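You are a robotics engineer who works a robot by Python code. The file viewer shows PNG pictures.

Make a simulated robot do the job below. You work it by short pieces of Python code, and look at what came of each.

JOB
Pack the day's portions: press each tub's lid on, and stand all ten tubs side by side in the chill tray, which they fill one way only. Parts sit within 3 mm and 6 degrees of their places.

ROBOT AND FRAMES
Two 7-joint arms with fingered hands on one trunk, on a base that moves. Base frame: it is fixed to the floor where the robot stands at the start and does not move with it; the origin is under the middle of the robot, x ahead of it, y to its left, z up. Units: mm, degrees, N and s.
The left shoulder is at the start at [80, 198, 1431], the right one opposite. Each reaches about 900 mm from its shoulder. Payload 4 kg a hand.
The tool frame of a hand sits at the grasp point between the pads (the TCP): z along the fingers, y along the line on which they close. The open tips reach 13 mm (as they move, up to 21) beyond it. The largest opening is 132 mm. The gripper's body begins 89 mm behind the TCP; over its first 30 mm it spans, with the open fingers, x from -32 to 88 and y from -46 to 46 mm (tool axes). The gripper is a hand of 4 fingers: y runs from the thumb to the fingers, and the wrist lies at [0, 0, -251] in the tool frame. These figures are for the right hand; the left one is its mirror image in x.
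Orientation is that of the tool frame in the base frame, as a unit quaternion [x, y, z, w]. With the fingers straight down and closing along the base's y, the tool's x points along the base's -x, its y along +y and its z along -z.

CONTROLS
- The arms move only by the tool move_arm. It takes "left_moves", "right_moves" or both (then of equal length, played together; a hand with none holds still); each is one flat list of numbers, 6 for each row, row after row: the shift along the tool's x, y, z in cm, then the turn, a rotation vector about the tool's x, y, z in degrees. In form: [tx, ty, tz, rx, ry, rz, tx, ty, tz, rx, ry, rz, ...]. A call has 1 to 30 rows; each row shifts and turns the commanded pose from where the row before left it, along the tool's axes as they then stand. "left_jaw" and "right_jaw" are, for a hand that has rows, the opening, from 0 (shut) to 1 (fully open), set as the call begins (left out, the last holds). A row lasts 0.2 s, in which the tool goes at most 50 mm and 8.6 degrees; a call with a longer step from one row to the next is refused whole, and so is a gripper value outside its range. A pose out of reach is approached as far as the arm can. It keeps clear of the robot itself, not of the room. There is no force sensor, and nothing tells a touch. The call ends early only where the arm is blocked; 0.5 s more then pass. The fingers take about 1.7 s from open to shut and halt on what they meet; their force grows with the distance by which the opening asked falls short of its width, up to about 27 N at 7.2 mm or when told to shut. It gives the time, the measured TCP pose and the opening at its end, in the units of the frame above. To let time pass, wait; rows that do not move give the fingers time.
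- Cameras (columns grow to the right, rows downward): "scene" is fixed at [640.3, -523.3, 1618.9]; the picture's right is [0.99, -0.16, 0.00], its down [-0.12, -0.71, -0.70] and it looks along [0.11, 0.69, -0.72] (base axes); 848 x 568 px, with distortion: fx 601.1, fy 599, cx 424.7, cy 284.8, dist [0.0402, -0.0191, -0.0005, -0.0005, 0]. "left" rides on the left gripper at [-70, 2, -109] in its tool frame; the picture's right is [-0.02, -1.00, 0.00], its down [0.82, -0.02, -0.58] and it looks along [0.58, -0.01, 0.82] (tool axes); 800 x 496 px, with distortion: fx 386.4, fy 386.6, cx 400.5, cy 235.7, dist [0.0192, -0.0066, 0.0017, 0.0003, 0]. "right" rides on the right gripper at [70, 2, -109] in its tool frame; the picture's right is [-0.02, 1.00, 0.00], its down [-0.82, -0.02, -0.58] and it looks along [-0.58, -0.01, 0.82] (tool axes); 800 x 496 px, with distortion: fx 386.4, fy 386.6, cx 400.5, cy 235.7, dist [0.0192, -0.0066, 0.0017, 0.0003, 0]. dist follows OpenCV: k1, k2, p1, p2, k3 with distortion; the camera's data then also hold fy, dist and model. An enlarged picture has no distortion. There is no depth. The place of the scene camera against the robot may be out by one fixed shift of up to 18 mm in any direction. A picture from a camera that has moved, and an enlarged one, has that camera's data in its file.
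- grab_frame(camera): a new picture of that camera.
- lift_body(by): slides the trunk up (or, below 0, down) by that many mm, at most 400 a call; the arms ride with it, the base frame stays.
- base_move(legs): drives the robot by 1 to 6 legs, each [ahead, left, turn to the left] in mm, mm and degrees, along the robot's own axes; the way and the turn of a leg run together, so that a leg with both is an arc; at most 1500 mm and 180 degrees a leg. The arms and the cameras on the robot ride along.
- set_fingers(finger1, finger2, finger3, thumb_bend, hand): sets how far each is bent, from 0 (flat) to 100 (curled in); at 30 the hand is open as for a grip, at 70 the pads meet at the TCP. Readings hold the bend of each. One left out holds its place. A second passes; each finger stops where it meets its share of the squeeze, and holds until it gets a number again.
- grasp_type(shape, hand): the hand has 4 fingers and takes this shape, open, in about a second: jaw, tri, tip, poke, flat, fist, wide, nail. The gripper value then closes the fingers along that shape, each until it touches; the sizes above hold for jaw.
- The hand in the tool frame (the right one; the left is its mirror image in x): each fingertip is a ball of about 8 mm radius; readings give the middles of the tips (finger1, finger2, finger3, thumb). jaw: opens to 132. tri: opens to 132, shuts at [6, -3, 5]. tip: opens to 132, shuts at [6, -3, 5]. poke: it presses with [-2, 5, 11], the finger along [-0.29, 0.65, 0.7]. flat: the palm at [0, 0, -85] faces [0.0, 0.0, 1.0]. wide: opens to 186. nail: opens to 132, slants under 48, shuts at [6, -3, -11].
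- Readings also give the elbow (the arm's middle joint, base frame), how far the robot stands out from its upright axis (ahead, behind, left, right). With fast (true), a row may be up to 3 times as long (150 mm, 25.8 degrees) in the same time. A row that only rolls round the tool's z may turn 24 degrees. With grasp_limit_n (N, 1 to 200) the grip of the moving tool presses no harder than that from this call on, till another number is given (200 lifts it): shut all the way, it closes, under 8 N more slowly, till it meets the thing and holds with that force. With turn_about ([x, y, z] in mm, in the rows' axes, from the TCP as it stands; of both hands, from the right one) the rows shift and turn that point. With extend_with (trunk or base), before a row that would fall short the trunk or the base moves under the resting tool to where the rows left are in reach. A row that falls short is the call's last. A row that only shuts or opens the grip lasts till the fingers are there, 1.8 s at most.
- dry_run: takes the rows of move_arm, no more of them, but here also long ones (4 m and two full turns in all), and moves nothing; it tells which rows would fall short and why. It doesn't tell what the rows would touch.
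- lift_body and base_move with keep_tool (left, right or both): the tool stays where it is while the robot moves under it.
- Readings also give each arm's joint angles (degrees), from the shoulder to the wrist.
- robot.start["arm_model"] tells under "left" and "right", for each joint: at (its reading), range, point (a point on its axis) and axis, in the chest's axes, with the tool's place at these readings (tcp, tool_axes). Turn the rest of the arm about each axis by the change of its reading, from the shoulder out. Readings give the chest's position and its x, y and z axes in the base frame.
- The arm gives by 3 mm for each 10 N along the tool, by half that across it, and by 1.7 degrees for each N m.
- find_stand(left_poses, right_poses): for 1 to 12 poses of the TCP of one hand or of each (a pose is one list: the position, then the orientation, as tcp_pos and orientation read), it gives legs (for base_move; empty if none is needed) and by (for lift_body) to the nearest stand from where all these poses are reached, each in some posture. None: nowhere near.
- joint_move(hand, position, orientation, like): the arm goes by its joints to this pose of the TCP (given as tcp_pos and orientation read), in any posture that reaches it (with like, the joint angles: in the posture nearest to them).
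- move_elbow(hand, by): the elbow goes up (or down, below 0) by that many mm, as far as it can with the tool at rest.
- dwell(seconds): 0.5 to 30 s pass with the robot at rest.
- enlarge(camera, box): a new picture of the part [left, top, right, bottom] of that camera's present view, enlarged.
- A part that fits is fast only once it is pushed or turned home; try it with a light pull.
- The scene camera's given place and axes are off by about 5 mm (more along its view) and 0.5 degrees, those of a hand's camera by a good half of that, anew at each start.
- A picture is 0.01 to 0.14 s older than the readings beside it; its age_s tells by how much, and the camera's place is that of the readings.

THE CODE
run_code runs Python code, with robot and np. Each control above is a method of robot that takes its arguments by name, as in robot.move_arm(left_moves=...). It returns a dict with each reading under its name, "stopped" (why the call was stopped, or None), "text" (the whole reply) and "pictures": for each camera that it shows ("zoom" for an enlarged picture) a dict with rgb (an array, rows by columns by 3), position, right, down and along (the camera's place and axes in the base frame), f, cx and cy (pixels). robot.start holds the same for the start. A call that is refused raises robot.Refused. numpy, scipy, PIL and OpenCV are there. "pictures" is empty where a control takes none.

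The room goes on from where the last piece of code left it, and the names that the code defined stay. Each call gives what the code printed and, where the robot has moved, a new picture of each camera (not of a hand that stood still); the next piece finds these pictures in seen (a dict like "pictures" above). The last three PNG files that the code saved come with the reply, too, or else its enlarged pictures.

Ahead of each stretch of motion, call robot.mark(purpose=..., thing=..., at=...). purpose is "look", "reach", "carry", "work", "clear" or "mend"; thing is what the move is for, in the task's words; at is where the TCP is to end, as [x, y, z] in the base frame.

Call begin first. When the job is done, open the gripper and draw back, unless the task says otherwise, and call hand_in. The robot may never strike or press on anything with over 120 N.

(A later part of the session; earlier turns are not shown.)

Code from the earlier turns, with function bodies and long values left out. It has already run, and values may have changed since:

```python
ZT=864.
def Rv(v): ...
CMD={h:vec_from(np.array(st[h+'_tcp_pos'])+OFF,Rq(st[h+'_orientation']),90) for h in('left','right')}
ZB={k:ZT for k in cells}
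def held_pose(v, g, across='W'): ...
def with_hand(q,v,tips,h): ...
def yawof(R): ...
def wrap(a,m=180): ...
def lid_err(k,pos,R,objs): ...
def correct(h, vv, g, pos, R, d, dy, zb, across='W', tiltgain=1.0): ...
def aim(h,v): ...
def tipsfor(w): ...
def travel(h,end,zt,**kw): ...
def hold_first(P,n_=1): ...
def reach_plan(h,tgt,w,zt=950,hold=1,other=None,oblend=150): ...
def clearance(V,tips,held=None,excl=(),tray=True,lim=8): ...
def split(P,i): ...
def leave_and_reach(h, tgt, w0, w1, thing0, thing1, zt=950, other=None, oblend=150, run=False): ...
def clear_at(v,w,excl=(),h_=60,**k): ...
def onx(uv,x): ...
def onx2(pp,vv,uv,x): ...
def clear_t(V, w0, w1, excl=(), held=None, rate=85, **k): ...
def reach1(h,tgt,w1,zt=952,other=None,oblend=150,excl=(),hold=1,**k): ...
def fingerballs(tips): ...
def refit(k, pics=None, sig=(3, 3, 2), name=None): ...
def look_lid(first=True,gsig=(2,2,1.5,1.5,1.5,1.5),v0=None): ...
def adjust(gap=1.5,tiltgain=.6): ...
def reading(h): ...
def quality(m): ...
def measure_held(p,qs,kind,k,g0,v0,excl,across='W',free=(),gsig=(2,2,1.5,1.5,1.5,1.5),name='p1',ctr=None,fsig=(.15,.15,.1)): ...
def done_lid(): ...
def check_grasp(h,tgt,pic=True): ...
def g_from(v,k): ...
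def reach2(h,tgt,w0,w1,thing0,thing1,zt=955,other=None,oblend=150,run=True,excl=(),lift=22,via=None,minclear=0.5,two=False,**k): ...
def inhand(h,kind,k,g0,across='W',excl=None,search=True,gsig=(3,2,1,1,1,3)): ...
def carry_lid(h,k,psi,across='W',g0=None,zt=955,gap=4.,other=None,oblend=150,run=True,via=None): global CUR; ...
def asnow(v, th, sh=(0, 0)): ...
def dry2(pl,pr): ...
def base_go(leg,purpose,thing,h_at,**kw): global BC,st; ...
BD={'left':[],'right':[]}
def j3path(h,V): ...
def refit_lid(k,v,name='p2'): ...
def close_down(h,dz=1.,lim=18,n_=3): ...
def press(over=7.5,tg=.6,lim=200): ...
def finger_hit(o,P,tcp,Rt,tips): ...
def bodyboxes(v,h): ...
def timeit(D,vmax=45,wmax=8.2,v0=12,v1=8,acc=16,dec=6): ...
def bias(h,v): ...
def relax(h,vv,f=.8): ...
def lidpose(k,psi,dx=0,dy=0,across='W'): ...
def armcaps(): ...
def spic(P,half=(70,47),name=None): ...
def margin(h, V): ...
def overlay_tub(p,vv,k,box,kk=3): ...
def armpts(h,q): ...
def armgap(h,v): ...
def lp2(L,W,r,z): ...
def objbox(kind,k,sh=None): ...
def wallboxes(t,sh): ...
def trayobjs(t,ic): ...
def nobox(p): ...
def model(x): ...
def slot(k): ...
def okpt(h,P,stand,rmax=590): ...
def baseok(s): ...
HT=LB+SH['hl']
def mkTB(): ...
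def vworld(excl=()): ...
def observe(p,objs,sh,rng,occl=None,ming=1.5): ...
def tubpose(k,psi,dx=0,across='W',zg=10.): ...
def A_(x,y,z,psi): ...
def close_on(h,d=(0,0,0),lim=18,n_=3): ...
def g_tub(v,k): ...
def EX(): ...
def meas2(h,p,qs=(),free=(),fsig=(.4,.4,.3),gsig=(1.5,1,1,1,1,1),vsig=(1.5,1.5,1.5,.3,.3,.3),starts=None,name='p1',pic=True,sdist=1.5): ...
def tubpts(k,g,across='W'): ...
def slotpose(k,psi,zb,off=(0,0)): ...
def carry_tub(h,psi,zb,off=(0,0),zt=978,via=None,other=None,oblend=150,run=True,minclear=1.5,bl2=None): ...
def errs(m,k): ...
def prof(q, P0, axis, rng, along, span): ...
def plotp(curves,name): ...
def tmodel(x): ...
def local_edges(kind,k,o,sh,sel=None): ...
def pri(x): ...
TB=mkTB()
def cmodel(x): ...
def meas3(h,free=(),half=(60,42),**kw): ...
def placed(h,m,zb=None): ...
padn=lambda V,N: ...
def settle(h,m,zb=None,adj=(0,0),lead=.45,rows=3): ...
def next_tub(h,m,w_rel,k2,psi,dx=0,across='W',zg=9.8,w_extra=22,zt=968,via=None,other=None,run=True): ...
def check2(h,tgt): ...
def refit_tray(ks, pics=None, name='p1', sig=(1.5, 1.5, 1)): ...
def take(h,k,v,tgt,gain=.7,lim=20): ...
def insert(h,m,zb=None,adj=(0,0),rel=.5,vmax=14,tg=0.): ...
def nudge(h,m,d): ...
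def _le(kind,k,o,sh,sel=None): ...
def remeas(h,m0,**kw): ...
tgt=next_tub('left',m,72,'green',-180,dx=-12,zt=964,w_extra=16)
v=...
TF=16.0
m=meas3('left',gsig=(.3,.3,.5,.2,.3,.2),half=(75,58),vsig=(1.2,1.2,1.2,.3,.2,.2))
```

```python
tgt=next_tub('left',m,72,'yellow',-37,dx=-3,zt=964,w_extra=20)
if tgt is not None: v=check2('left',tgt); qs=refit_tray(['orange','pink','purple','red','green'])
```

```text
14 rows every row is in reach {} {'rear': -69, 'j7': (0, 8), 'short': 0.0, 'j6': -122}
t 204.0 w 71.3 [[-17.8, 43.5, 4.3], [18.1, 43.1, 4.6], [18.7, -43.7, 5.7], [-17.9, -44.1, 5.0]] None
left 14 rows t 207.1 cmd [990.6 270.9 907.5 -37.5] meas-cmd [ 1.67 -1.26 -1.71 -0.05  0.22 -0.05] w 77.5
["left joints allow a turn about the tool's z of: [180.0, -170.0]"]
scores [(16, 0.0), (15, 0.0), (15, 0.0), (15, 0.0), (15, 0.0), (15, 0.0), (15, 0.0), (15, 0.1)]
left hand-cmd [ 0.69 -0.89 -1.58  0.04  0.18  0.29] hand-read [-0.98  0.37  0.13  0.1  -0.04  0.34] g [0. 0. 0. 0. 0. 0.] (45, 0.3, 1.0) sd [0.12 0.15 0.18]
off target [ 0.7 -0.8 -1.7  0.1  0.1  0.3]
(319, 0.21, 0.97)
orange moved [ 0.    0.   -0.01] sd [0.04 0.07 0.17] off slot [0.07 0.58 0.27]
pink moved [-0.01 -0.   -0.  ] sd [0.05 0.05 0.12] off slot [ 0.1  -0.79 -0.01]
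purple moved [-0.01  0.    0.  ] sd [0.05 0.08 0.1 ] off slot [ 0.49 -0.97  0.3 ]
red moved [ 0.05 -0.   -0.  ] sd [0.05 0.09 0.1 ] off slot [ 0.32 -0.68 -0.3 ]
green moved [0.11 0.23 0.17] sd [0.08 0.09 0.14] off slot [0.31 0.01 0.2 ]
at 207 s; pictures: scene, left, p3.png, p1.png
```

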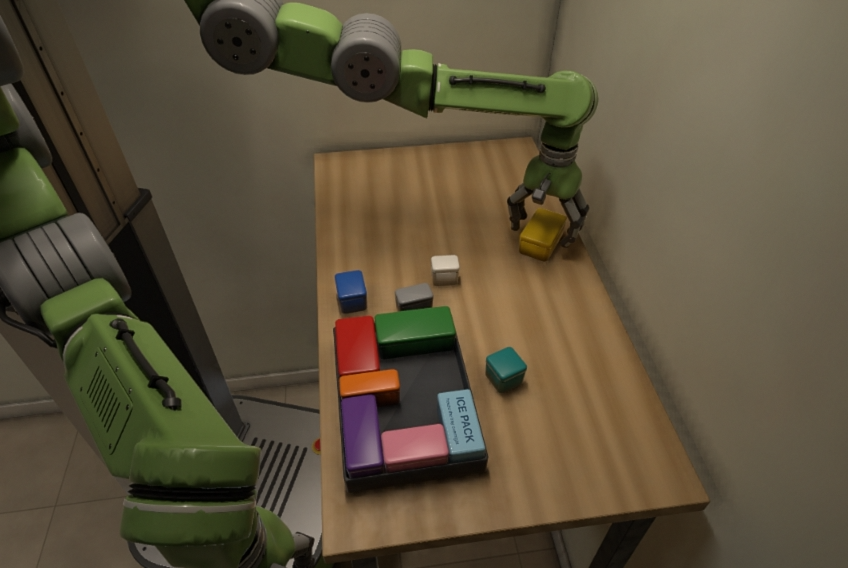

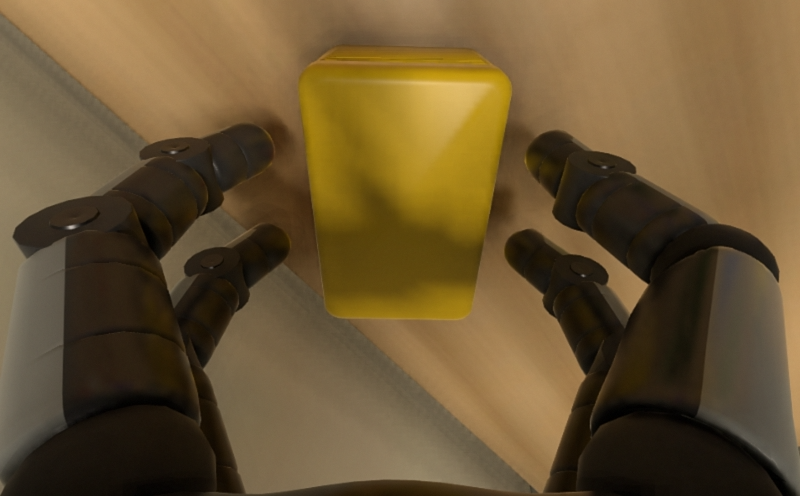

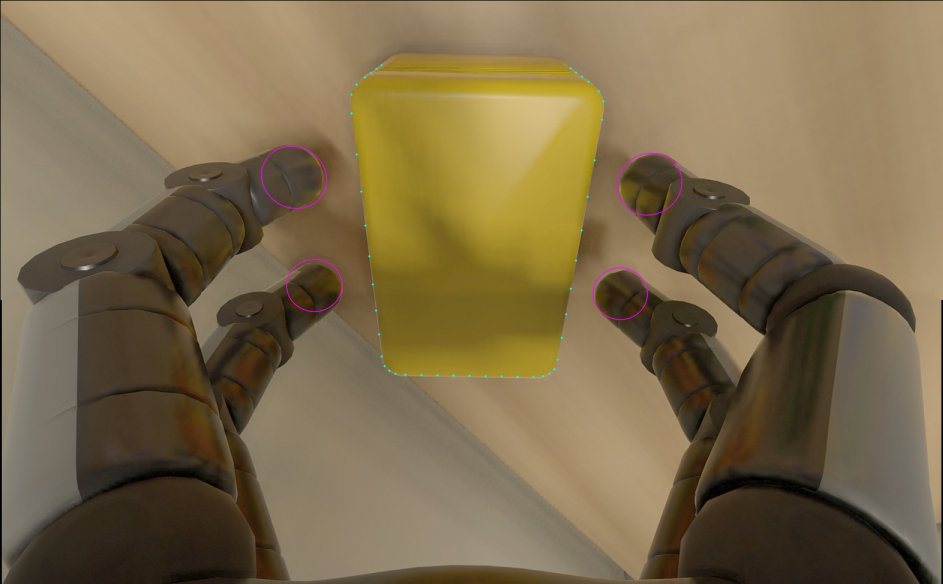

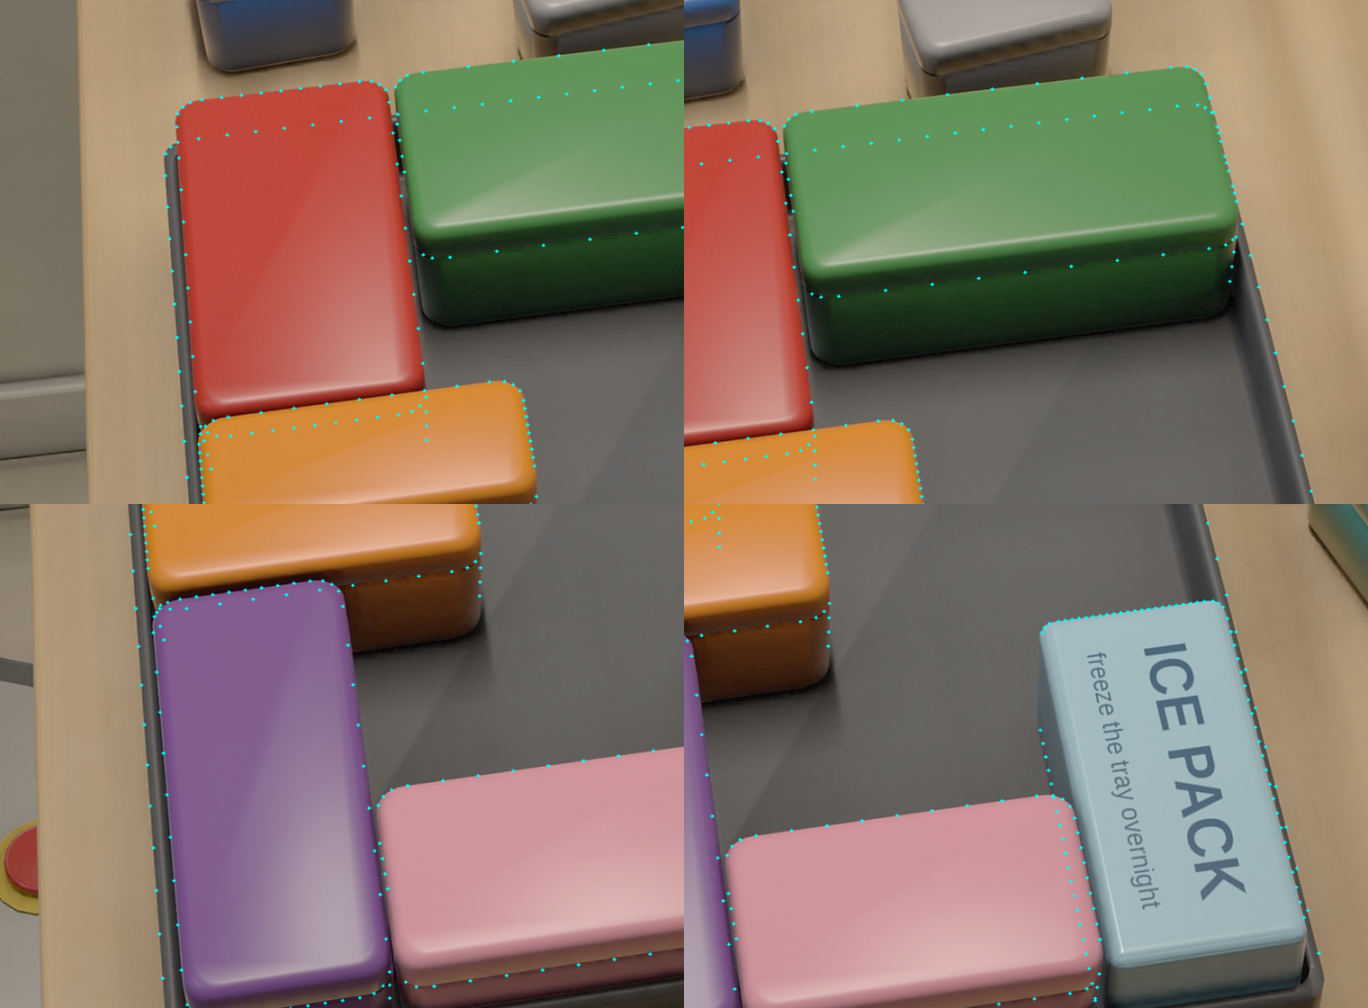

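```python
if take('left','yellow',v,tgt):
    if carry_tub('left',0,64,zt=985,bl2=(40,10)):
        m=meas3('left',gsig=(1.5,.8,1.2,.6,.6,.8),vsig=(2,2,2,.4,.3,.3),sdist=2,half=(75,62))
```

```text
left 4 rows t 208.4 cmd [990.1 271.4 908.7 -37.5] meas-cmd [ 1.06 -3.   -1.39 -0.05  0.27 -0.15] w 55.9
["left joints allow a turn about the tool's z of: [180.0, -170.0]"]
[[-17.7, 35.3, 4.8], [18.0, 35.4, 4.9], [18.0, -36.2, 5.6], [-17.7, -36.0, 5.4]]
g [ 3.1  0.  43.4  0.   0.   0. ]
15 rows; every row is in reach {('h', ('closed', 'green')): 5.4, ('h', 'ice'): 7.6} {'rear': -19, 'j7': (3, 90), 'short': 0.0, 'j6': -117} armgap (327, array([ 549.,  260., 1255.]), array([ 284.,   70., 1288.]))
left 15 rows t 212.3 cmd [752.2 -16.2 971.6  -0.1] meas-cmd [-4.13 -1.37 -1.48 -0.15  0.33  0.11] w 52.3
["left joints allow a turn about the tool's z of: [280.0, -80.0]"]
scores [(223, 0.0), (223, 0.0), (223, 0.0), (223, 0.0), (223, 0.0), (223, 0.0), (222, 0.0), (221, 0.1)]
left hand-cmd [-3.54 -1.55 -1.24 -0.18  0.22  0.25] hand-read [ 0.59 -0.18  0.25 -0.04 -0.12  0.14] g [ 3.65 -0.18 42.52 -0.16  0.59 -0.39] (526, 0.21, 0.97) sd [0.12 0.05 0.11]
yellow to go [3.79 1.02] yaw -0.26 bottom 63.84 tilt [ 0.06 -0.71]
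at 212 s; pictures: scene, left, p1.png, p2.png
```

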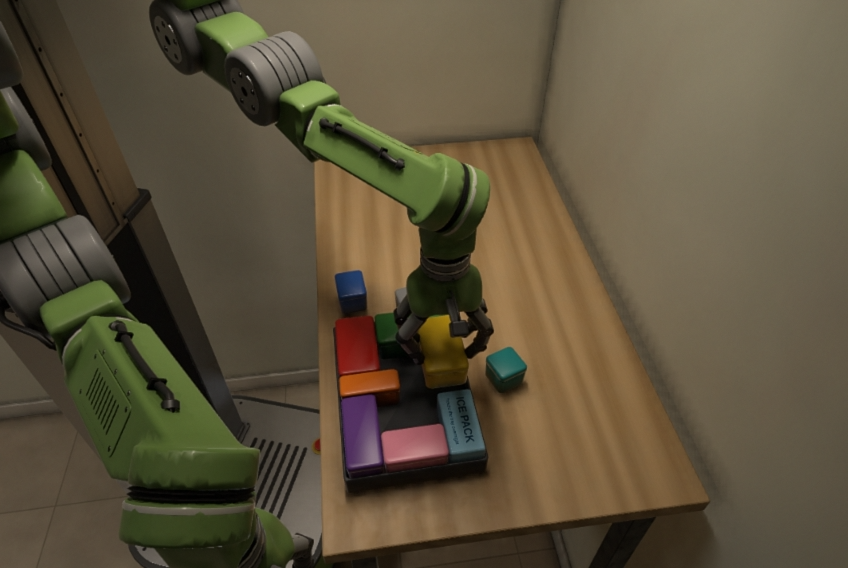

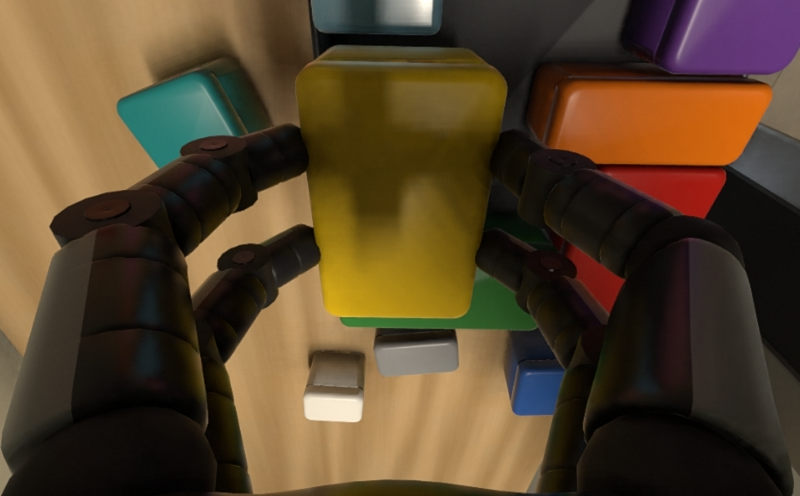

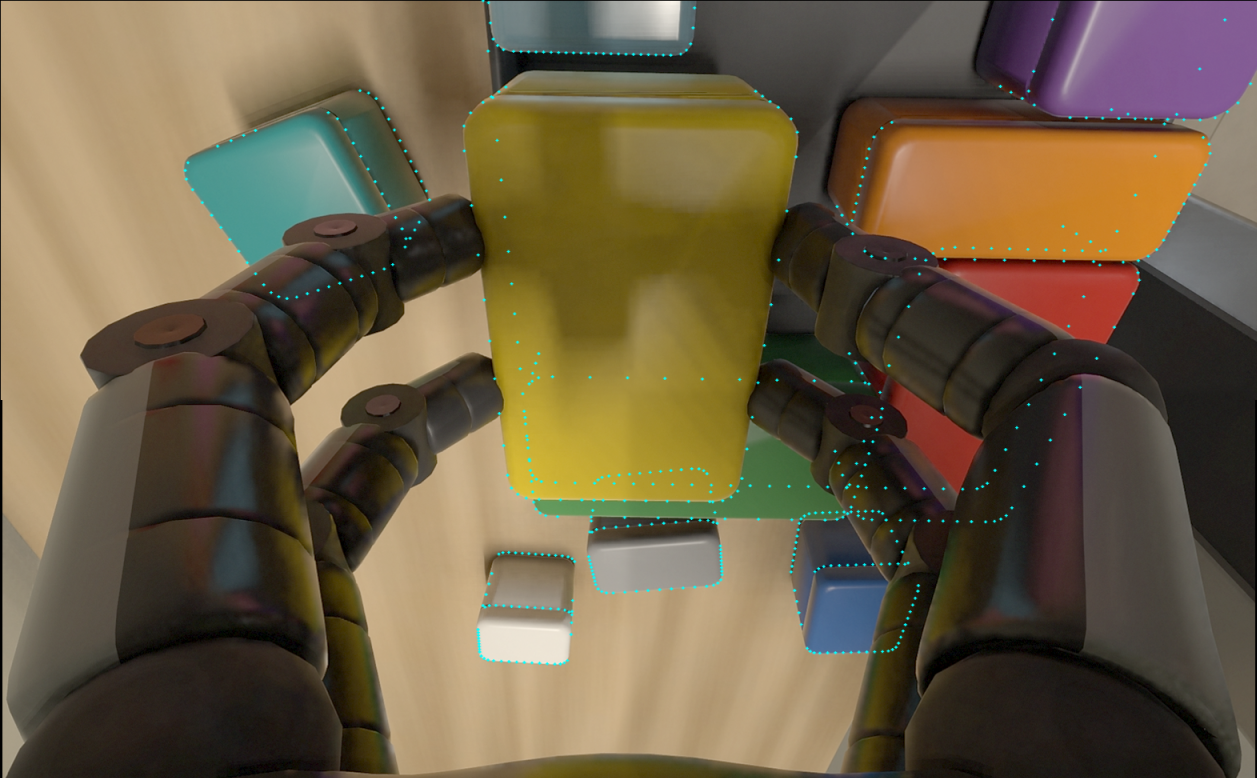

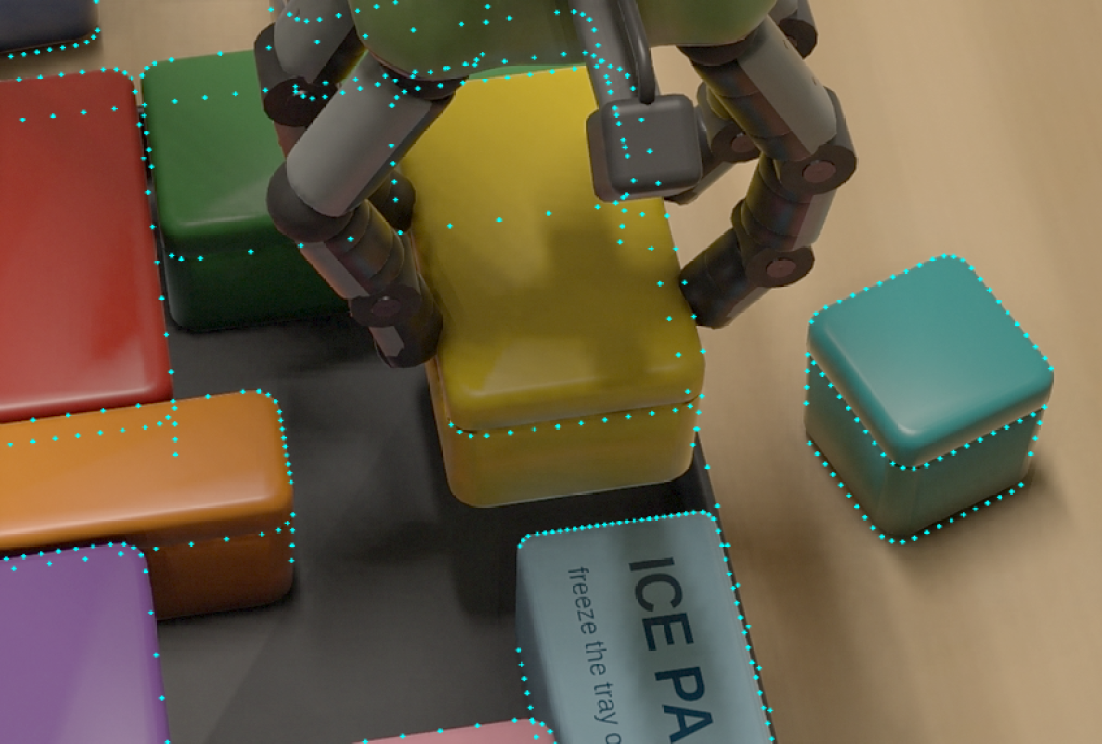

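```python
insert('left',m,adj=(0,0),zb=TF+2,rel=.45)
m=meas3('left',gsig=(.3,.3,.5,.2,.3,.2),half=(75,62),vsig=(1.2,1.2,1.2,.3,.2,.2))
```

```text
move [  2.22   0.26 -46.33  -0.26   0.     0.  ] {('h', ('closed', 'green')): 2.2, ('h', 'wall0'): 1.0, ('h', 'ice'): 1.4}
left 6 rows t 214.0 cmd [754.4 -16.  925.2  -0.4] meas-cmd [-1.74 -0.33  0.45  0.11  0.33  0.11] w 52.6
["left joints allow a turn about the tool's z of: [270.0, -90.0]"]
scores [(204, 0.0), (204, 1.2), (203, 0.2), (203, 0.0), (203, 0.2), (203, 0.0), (197, 0.5), (197, 0.6)]
left hand-cmd [-0.96 -0.38  0.54  0.07  0.2   0.4 ] hand-read [ 0.79 -0.06  0.09 -0.04 -0.13  0.3 ] g [ 3.61 -0.27 42.7  -0.21  0.61 -0.34] (441, 0.2, 0.98) sd [0.06 0.05 0.12]
yellow to go [-0.81 -0.36] yaw -0.2 bottom 19.1 tilt [ 0.17 -0.73]
at 214 s; pictures: scene, left, p1.png, p2.png
```

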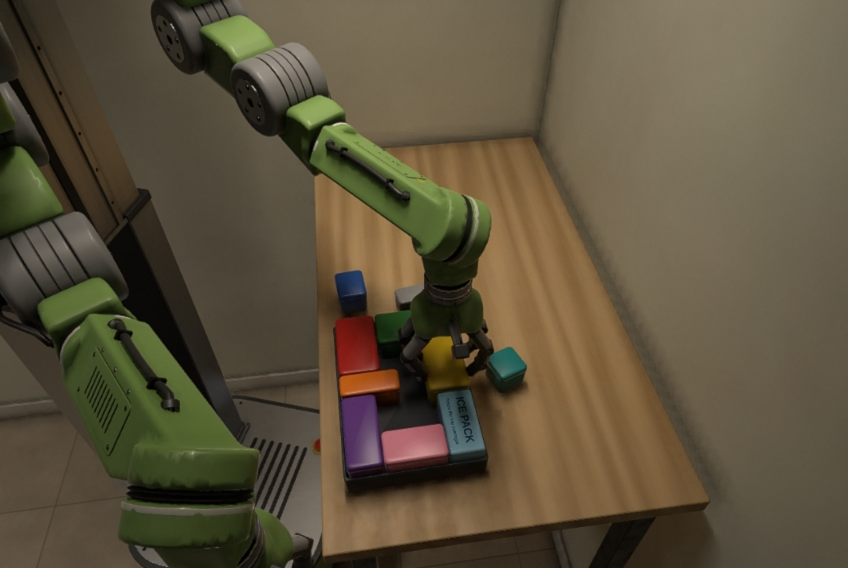

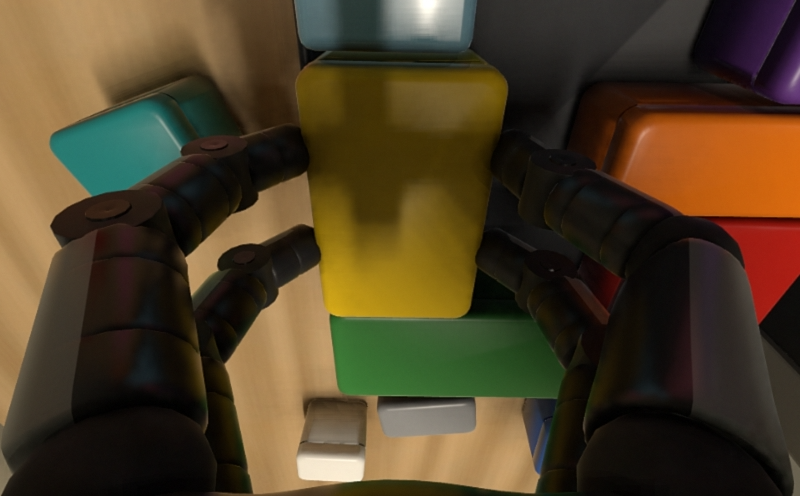

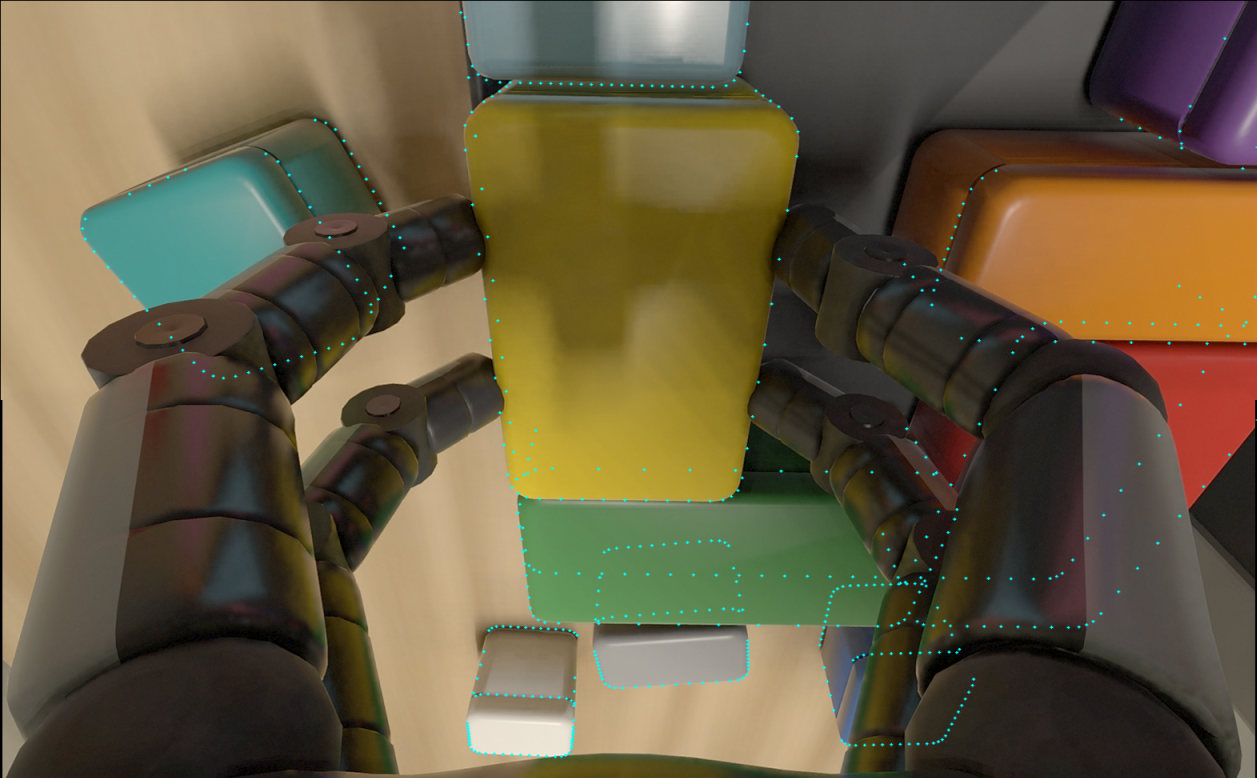

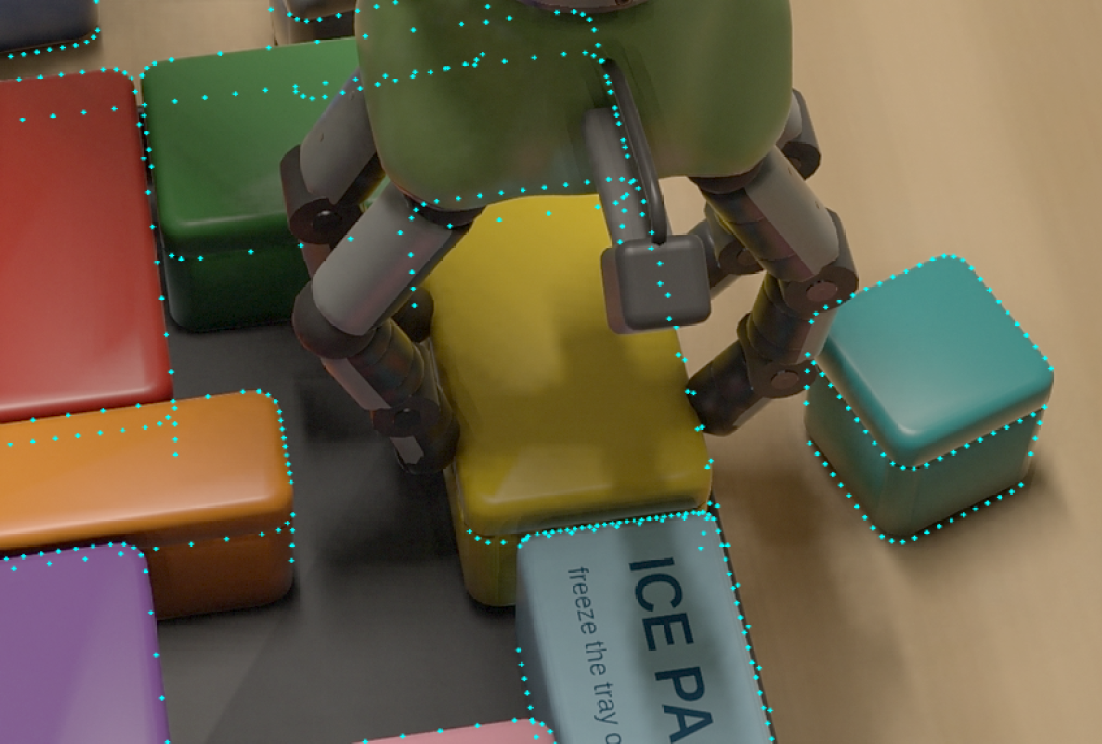

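```python
BD['left'][-1]=(BD['left'][-1][0],(m['vv']-CMD['left'])*[1,1,0,1,1,1])
nudge('left',m,(-.5,0,-3.6))
tgt=next_tub('left',m,70,'teal',-71,dx=0,zt=955,zg=11.0,w_extra=22)
if tgt is not None: v=check2('left',tgt); qs=refit_tray(['orange','pink','purple','red','green','yellow'])
```

```text
left 1 rows t 214.6 cmd [753.9 -16.  921.6  -0.4] meas-cmd [-1.04 -0.83  1.05  0.11  0.17  0.11] w 52.6
["left joints allow a turn about the tool's z of: [270.0, -90.0]"]
14 rows every row is in reach {('f', ('closed', 'yellow')): 3.1} {'rear': -2, 'j7': (5, 85), 'short': 0.0, 'j6': -109}
t 215.8 w 69.6 [[-17.9, 42.8, 4.1], [18.0, 42.5, 5.0], [17.8, -42.7, 5.6], [-18.0, -42.1, 4.9]] None
left 14 rows t 219.0 cmd [846.2 -15.8 908.9 -70.8] meas-cmd [-2.26 -1.53  0.72 -0.52  0.3   0.09] w 68.2
["left joints allow a turn about the tool's z of: [180.0, -170.0]"]
scores [(22, 0.0), (21, 1.2), (21, 1.2), (20, 1.3), (20, 1.3), (20, 1.3), (19, 1.4), (11, 1.7)]
left hand-cmd [-3.21 -1.38  0.4  -0.51  0.2  -0.54] hand-read [-0.95  0.15 -0.32  0.01 -0.09 -0.63] g [0. 0. 0. 0. 0. 0.] (93, 0.39, 0.96) sd [0.07 0.09 0.13]
off target [-3.1 -1.4  0.5 -0.5  0.1 -0.6]
(351, 0.21, 0.98)
orange moved [0.01 0.01 0.01] sd [0.04 0.07 0.17] off slot [0.09 0.59 0.28]
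pink moved [0.   0.   0.01] sd [0.05 0.05 0.12] off slot [ 0.1  -0.79 -0.01]
purple moved [ 0.01  0.   -0.  ] sd [0.05 0.08 0.1 ] off slot [ 0.49 -0.97  0.3 ]
red moved [ 0.01 -0.08  0.03] sd [0.06 0.09 0.1 ] off slot [ 0.32 -0.77 -0.27]
green moved [-0.05  0.01  0.21] sd [0.09 0.1  0.16] off slot [0.26 0.02 0.41]
yellow moved [ 0.27  0.57 -0.18] sd [0.07 0.08 0.12] off slot [0.58 0.93 0.02]
at 219 s; pictures: scene, left, p3.png, p1.png
```

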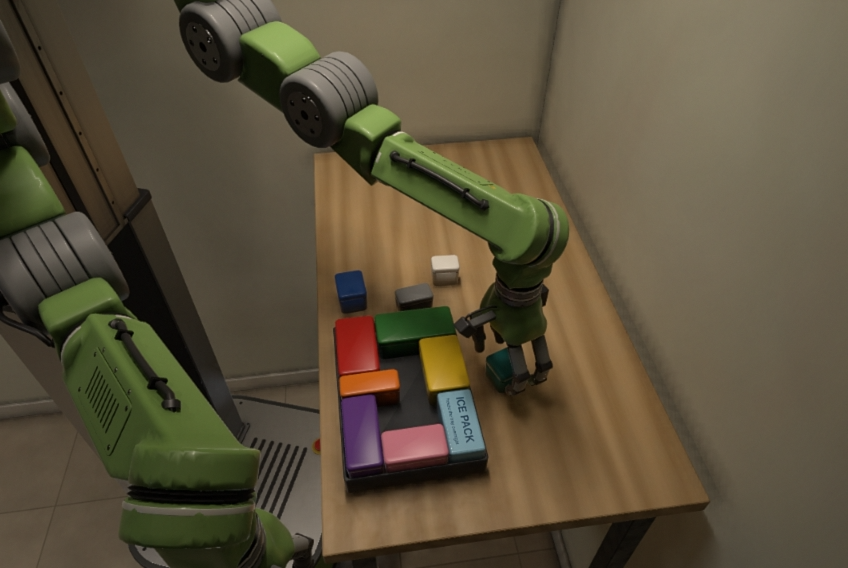

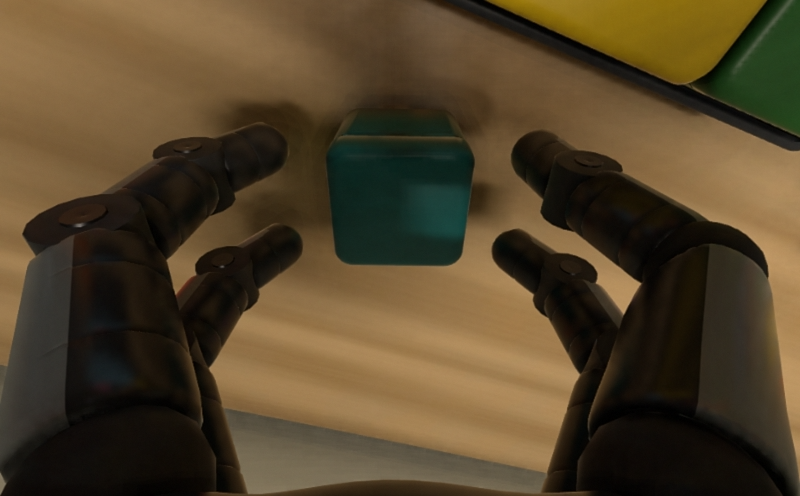

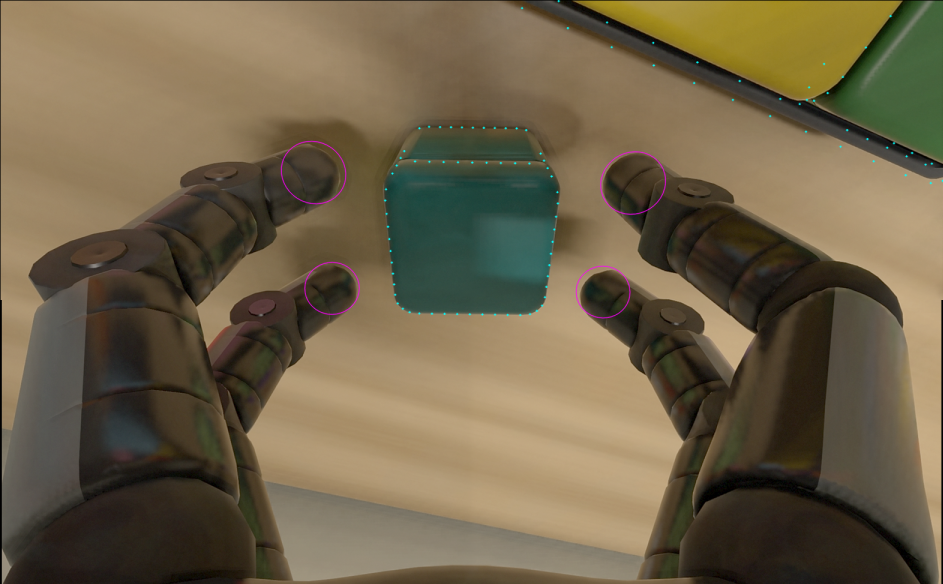

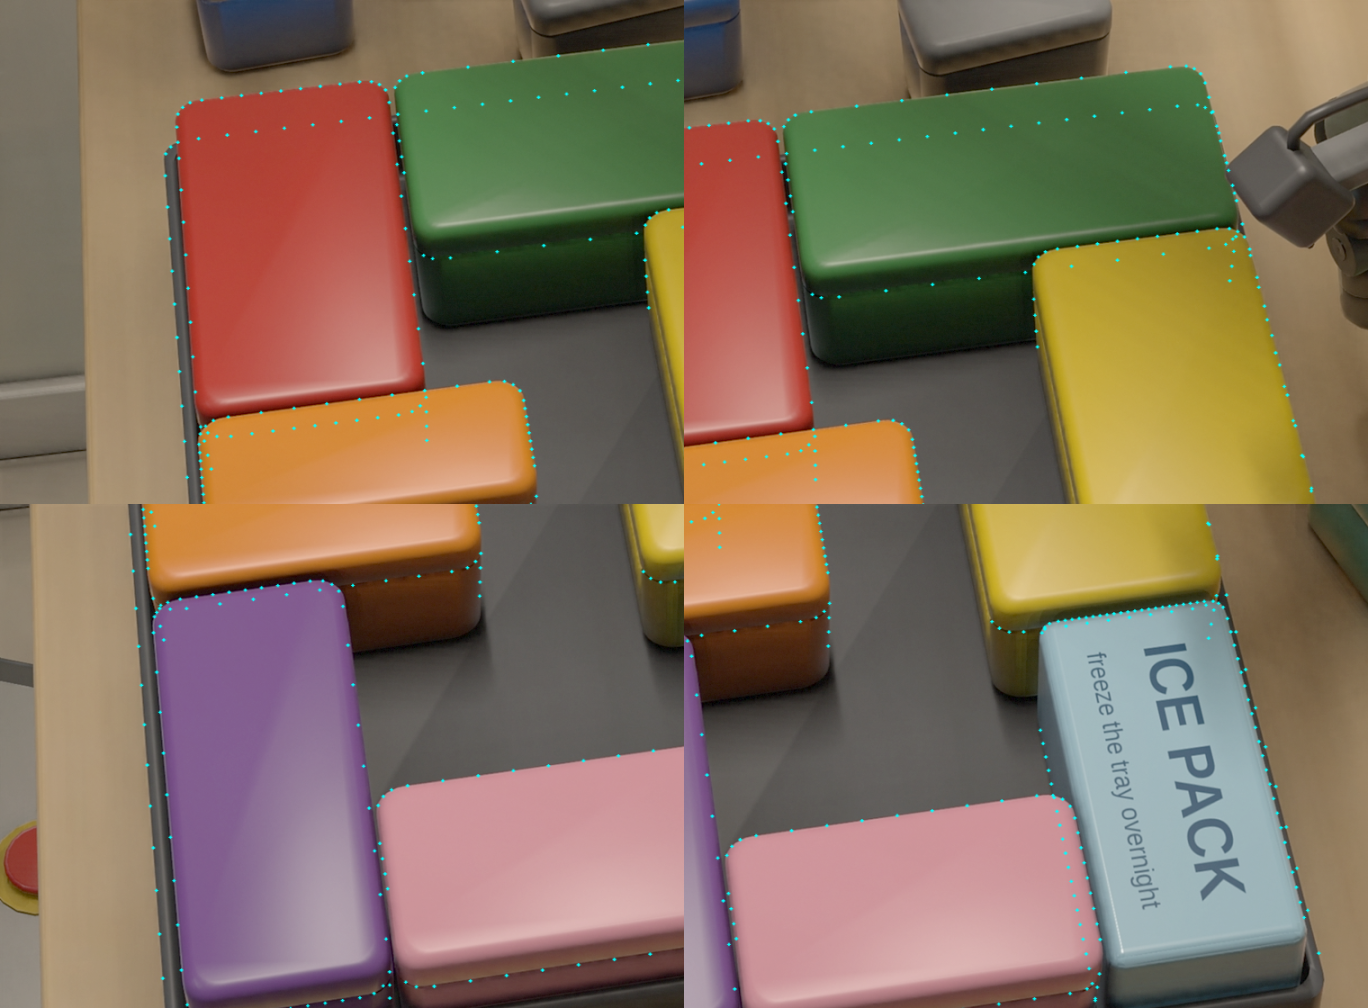

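```python
v=v+[.6,0.2,0,0,0,.3]; BD['left'][-1]=(BD['left'][-1][0],v-CMD['left'])
if take('left','teal',v,tgt,gain=.65,lim=18):
    if carry_tub('left',-90,64,zt=982,bl2=(30,8)):
        m=meas3('left',gsig=(1.5,.8,1.2,.6,.6,.8),vsig=(2,2,2,.4,.3,.3),sdist=2,half=(62,50))
```

```text
left 4 rows t 220.3 cmd [847.8 -15.  908.6 -70.8] meas-cmd [-0.36 -0.83  0.12 -0.52  0.18  0.07] w 42.4
["left joints allow a turn about the tool's z of: [180.0, -170.0]"]
[[-18.6, 30.8, 5.1], [17.5, 30.0, 4.6], [17.7, -30.3, 5.2], [-18.2, -28.9, 6.1]]
g [ 0.2  0.  44.9  0.   0.   0. ]
10 rows; every row is in reach {('h', ('closed', 'pink')): 5.9, ('h', ('closed', 'yellow')): 6.0, ('h', 'ice'): 7.4} {'rear': 0, 'j7': (5, 11), 'short': 0.0, 'j6': -115} armgap (288, array([ 710.,  -84., 1224.]), array([ 461., -229., 1228.]))
left 10 rows t 222.7 cmd [710.  -85.  973.  -90.1] meas-cmd [-1.38 -0.78 -1.35 -0.17  0.24  0.05] w 41.6
["left joints allow a turn about the tool's z of: [190.0, -160.0]"]
scores [(161, 0.0), (161, 0.0), (161, 0.0), (161, 0.0), (161, 0.0), (160, 0.0), (160, 0.0), (134, 2.8)]
left hand-cmd [-1.82  1.42 -1.28 -0.21  0.28  0.25] hand-read [-0.44  2.2   0.07 -0.05  0.04  0.21] g [ 0.85  0.38 43.65 -0.16  0.15 -0.62] (247, 0.2, 0.96) sd [0.13 0.12 0.11]
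teal to go [ 1.12 -1.05] yaw -0.49 bottom 64.11 tilt [0.05 0.01]
at 223 s; pictures: scene, left, p1.png, p2.png
```

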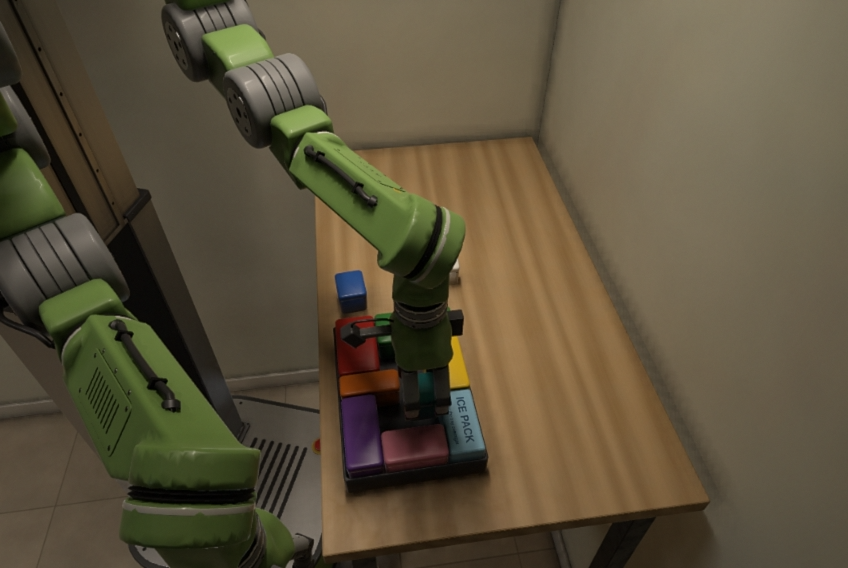

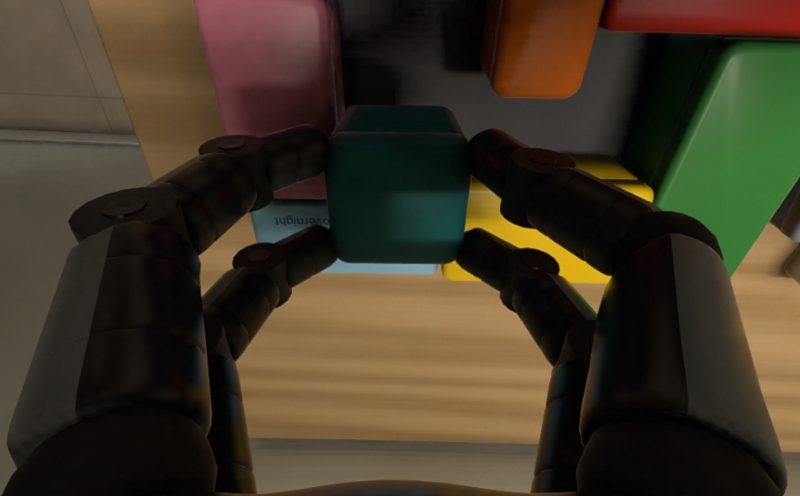

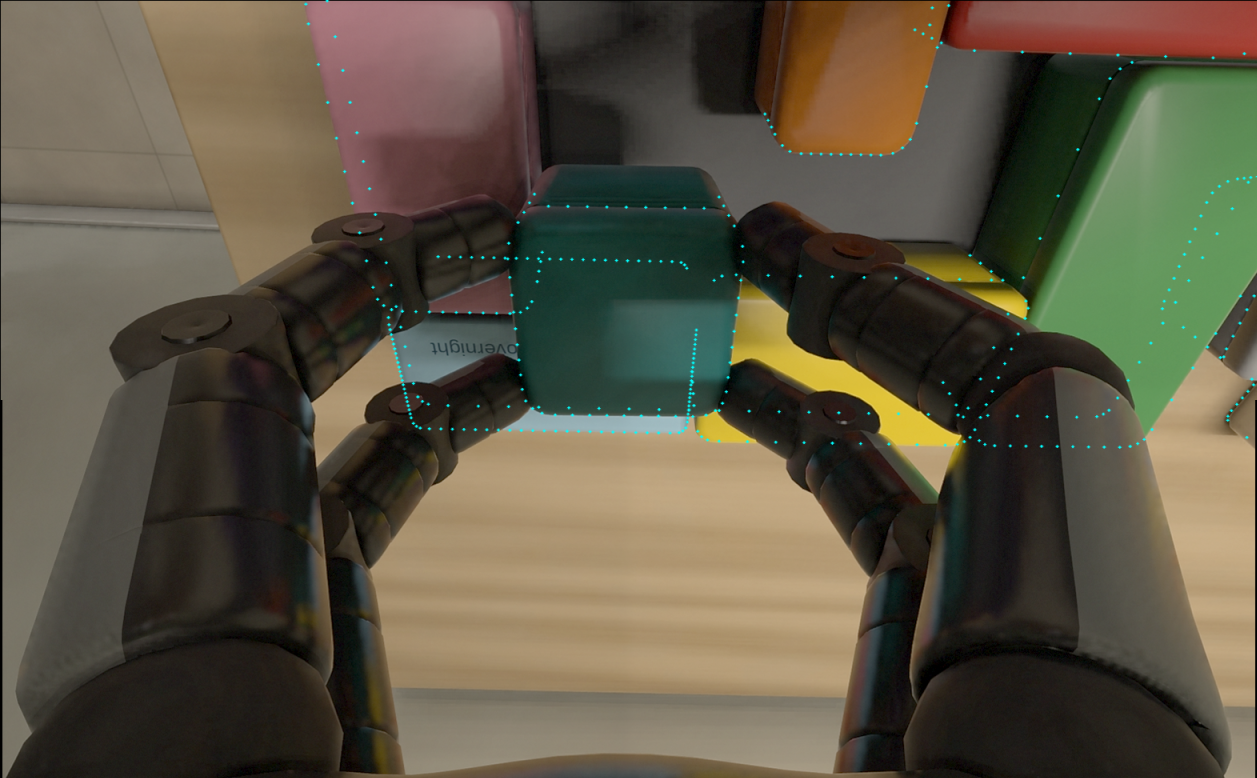

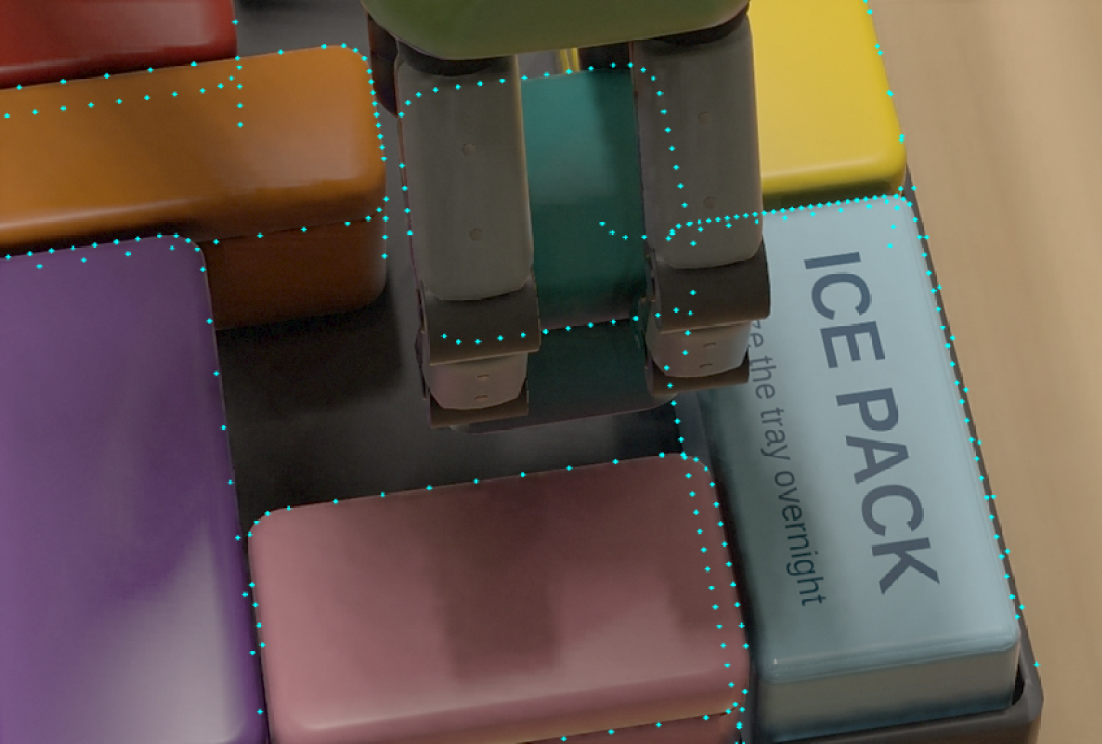

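```python
ZREL=ZT+TF+HT+13.3+.2
insert('left',m,adj=(-.3,-.1),zb=ZREL-m['g'][2]-ZT,rel=.6)
m=meas3('left',gsig=(.4,.3,.6,.2,.3,.2),half=(62,50),vsig=(1.2,1.2,1.2,.3,.2,.2)); print('TCP z',m['vv'][2].round(1),ZREL)
```

```text
move [ -0.16  -0.35 -35.35  -0.49   0.     0.  ] {('f', ('closed', 'pink')): 0.2, ('f', ('closed', 'yellow')): -0.1, ('f', ('closed', 'orange')): 5.5, ('f', 'ice'): 5.4, ('h', ('closed', 'pink')): 3.2, ('h', ('closed', 'yellow')): 3.6, ('h', 'ice'): 2.4}
left 6 rows t 224.2 cmd [709.8 -85.4 937.7 -90.6] meas-cmd [ 0.39 -0.12 -1.6  -0.14 -0.22 -0.18] w 41.6
["left joints allow a turn about the tool's z of: [180.0, -170.0]"]
scores [(126, 0.0), (126, 0.0), (126, 0.0), (126, 0.0), (125, 0.0), (125, 0.0), (125, 0.0), (109, 3.0)]
left hand-cmd [ 0.32  0.56 -1.02 -0.34 -0.06 -0.04] hand-read [-0.07  0.68  0.58 -0.2   0.16  0.14] g [-0.1   0.4  42.65 -0.09  0.09 -0.61] (220, 0.28, 0.91) sd [0.09 0.08 0.08]
teal to go [-0.12  0.44] yaw 0.14 bottom 30.03 tilt [-0.17  0.28]
TCP z 936.7 937.0885037906296
at 224 s; pictures: scene, left, p1.png, p2.png
```

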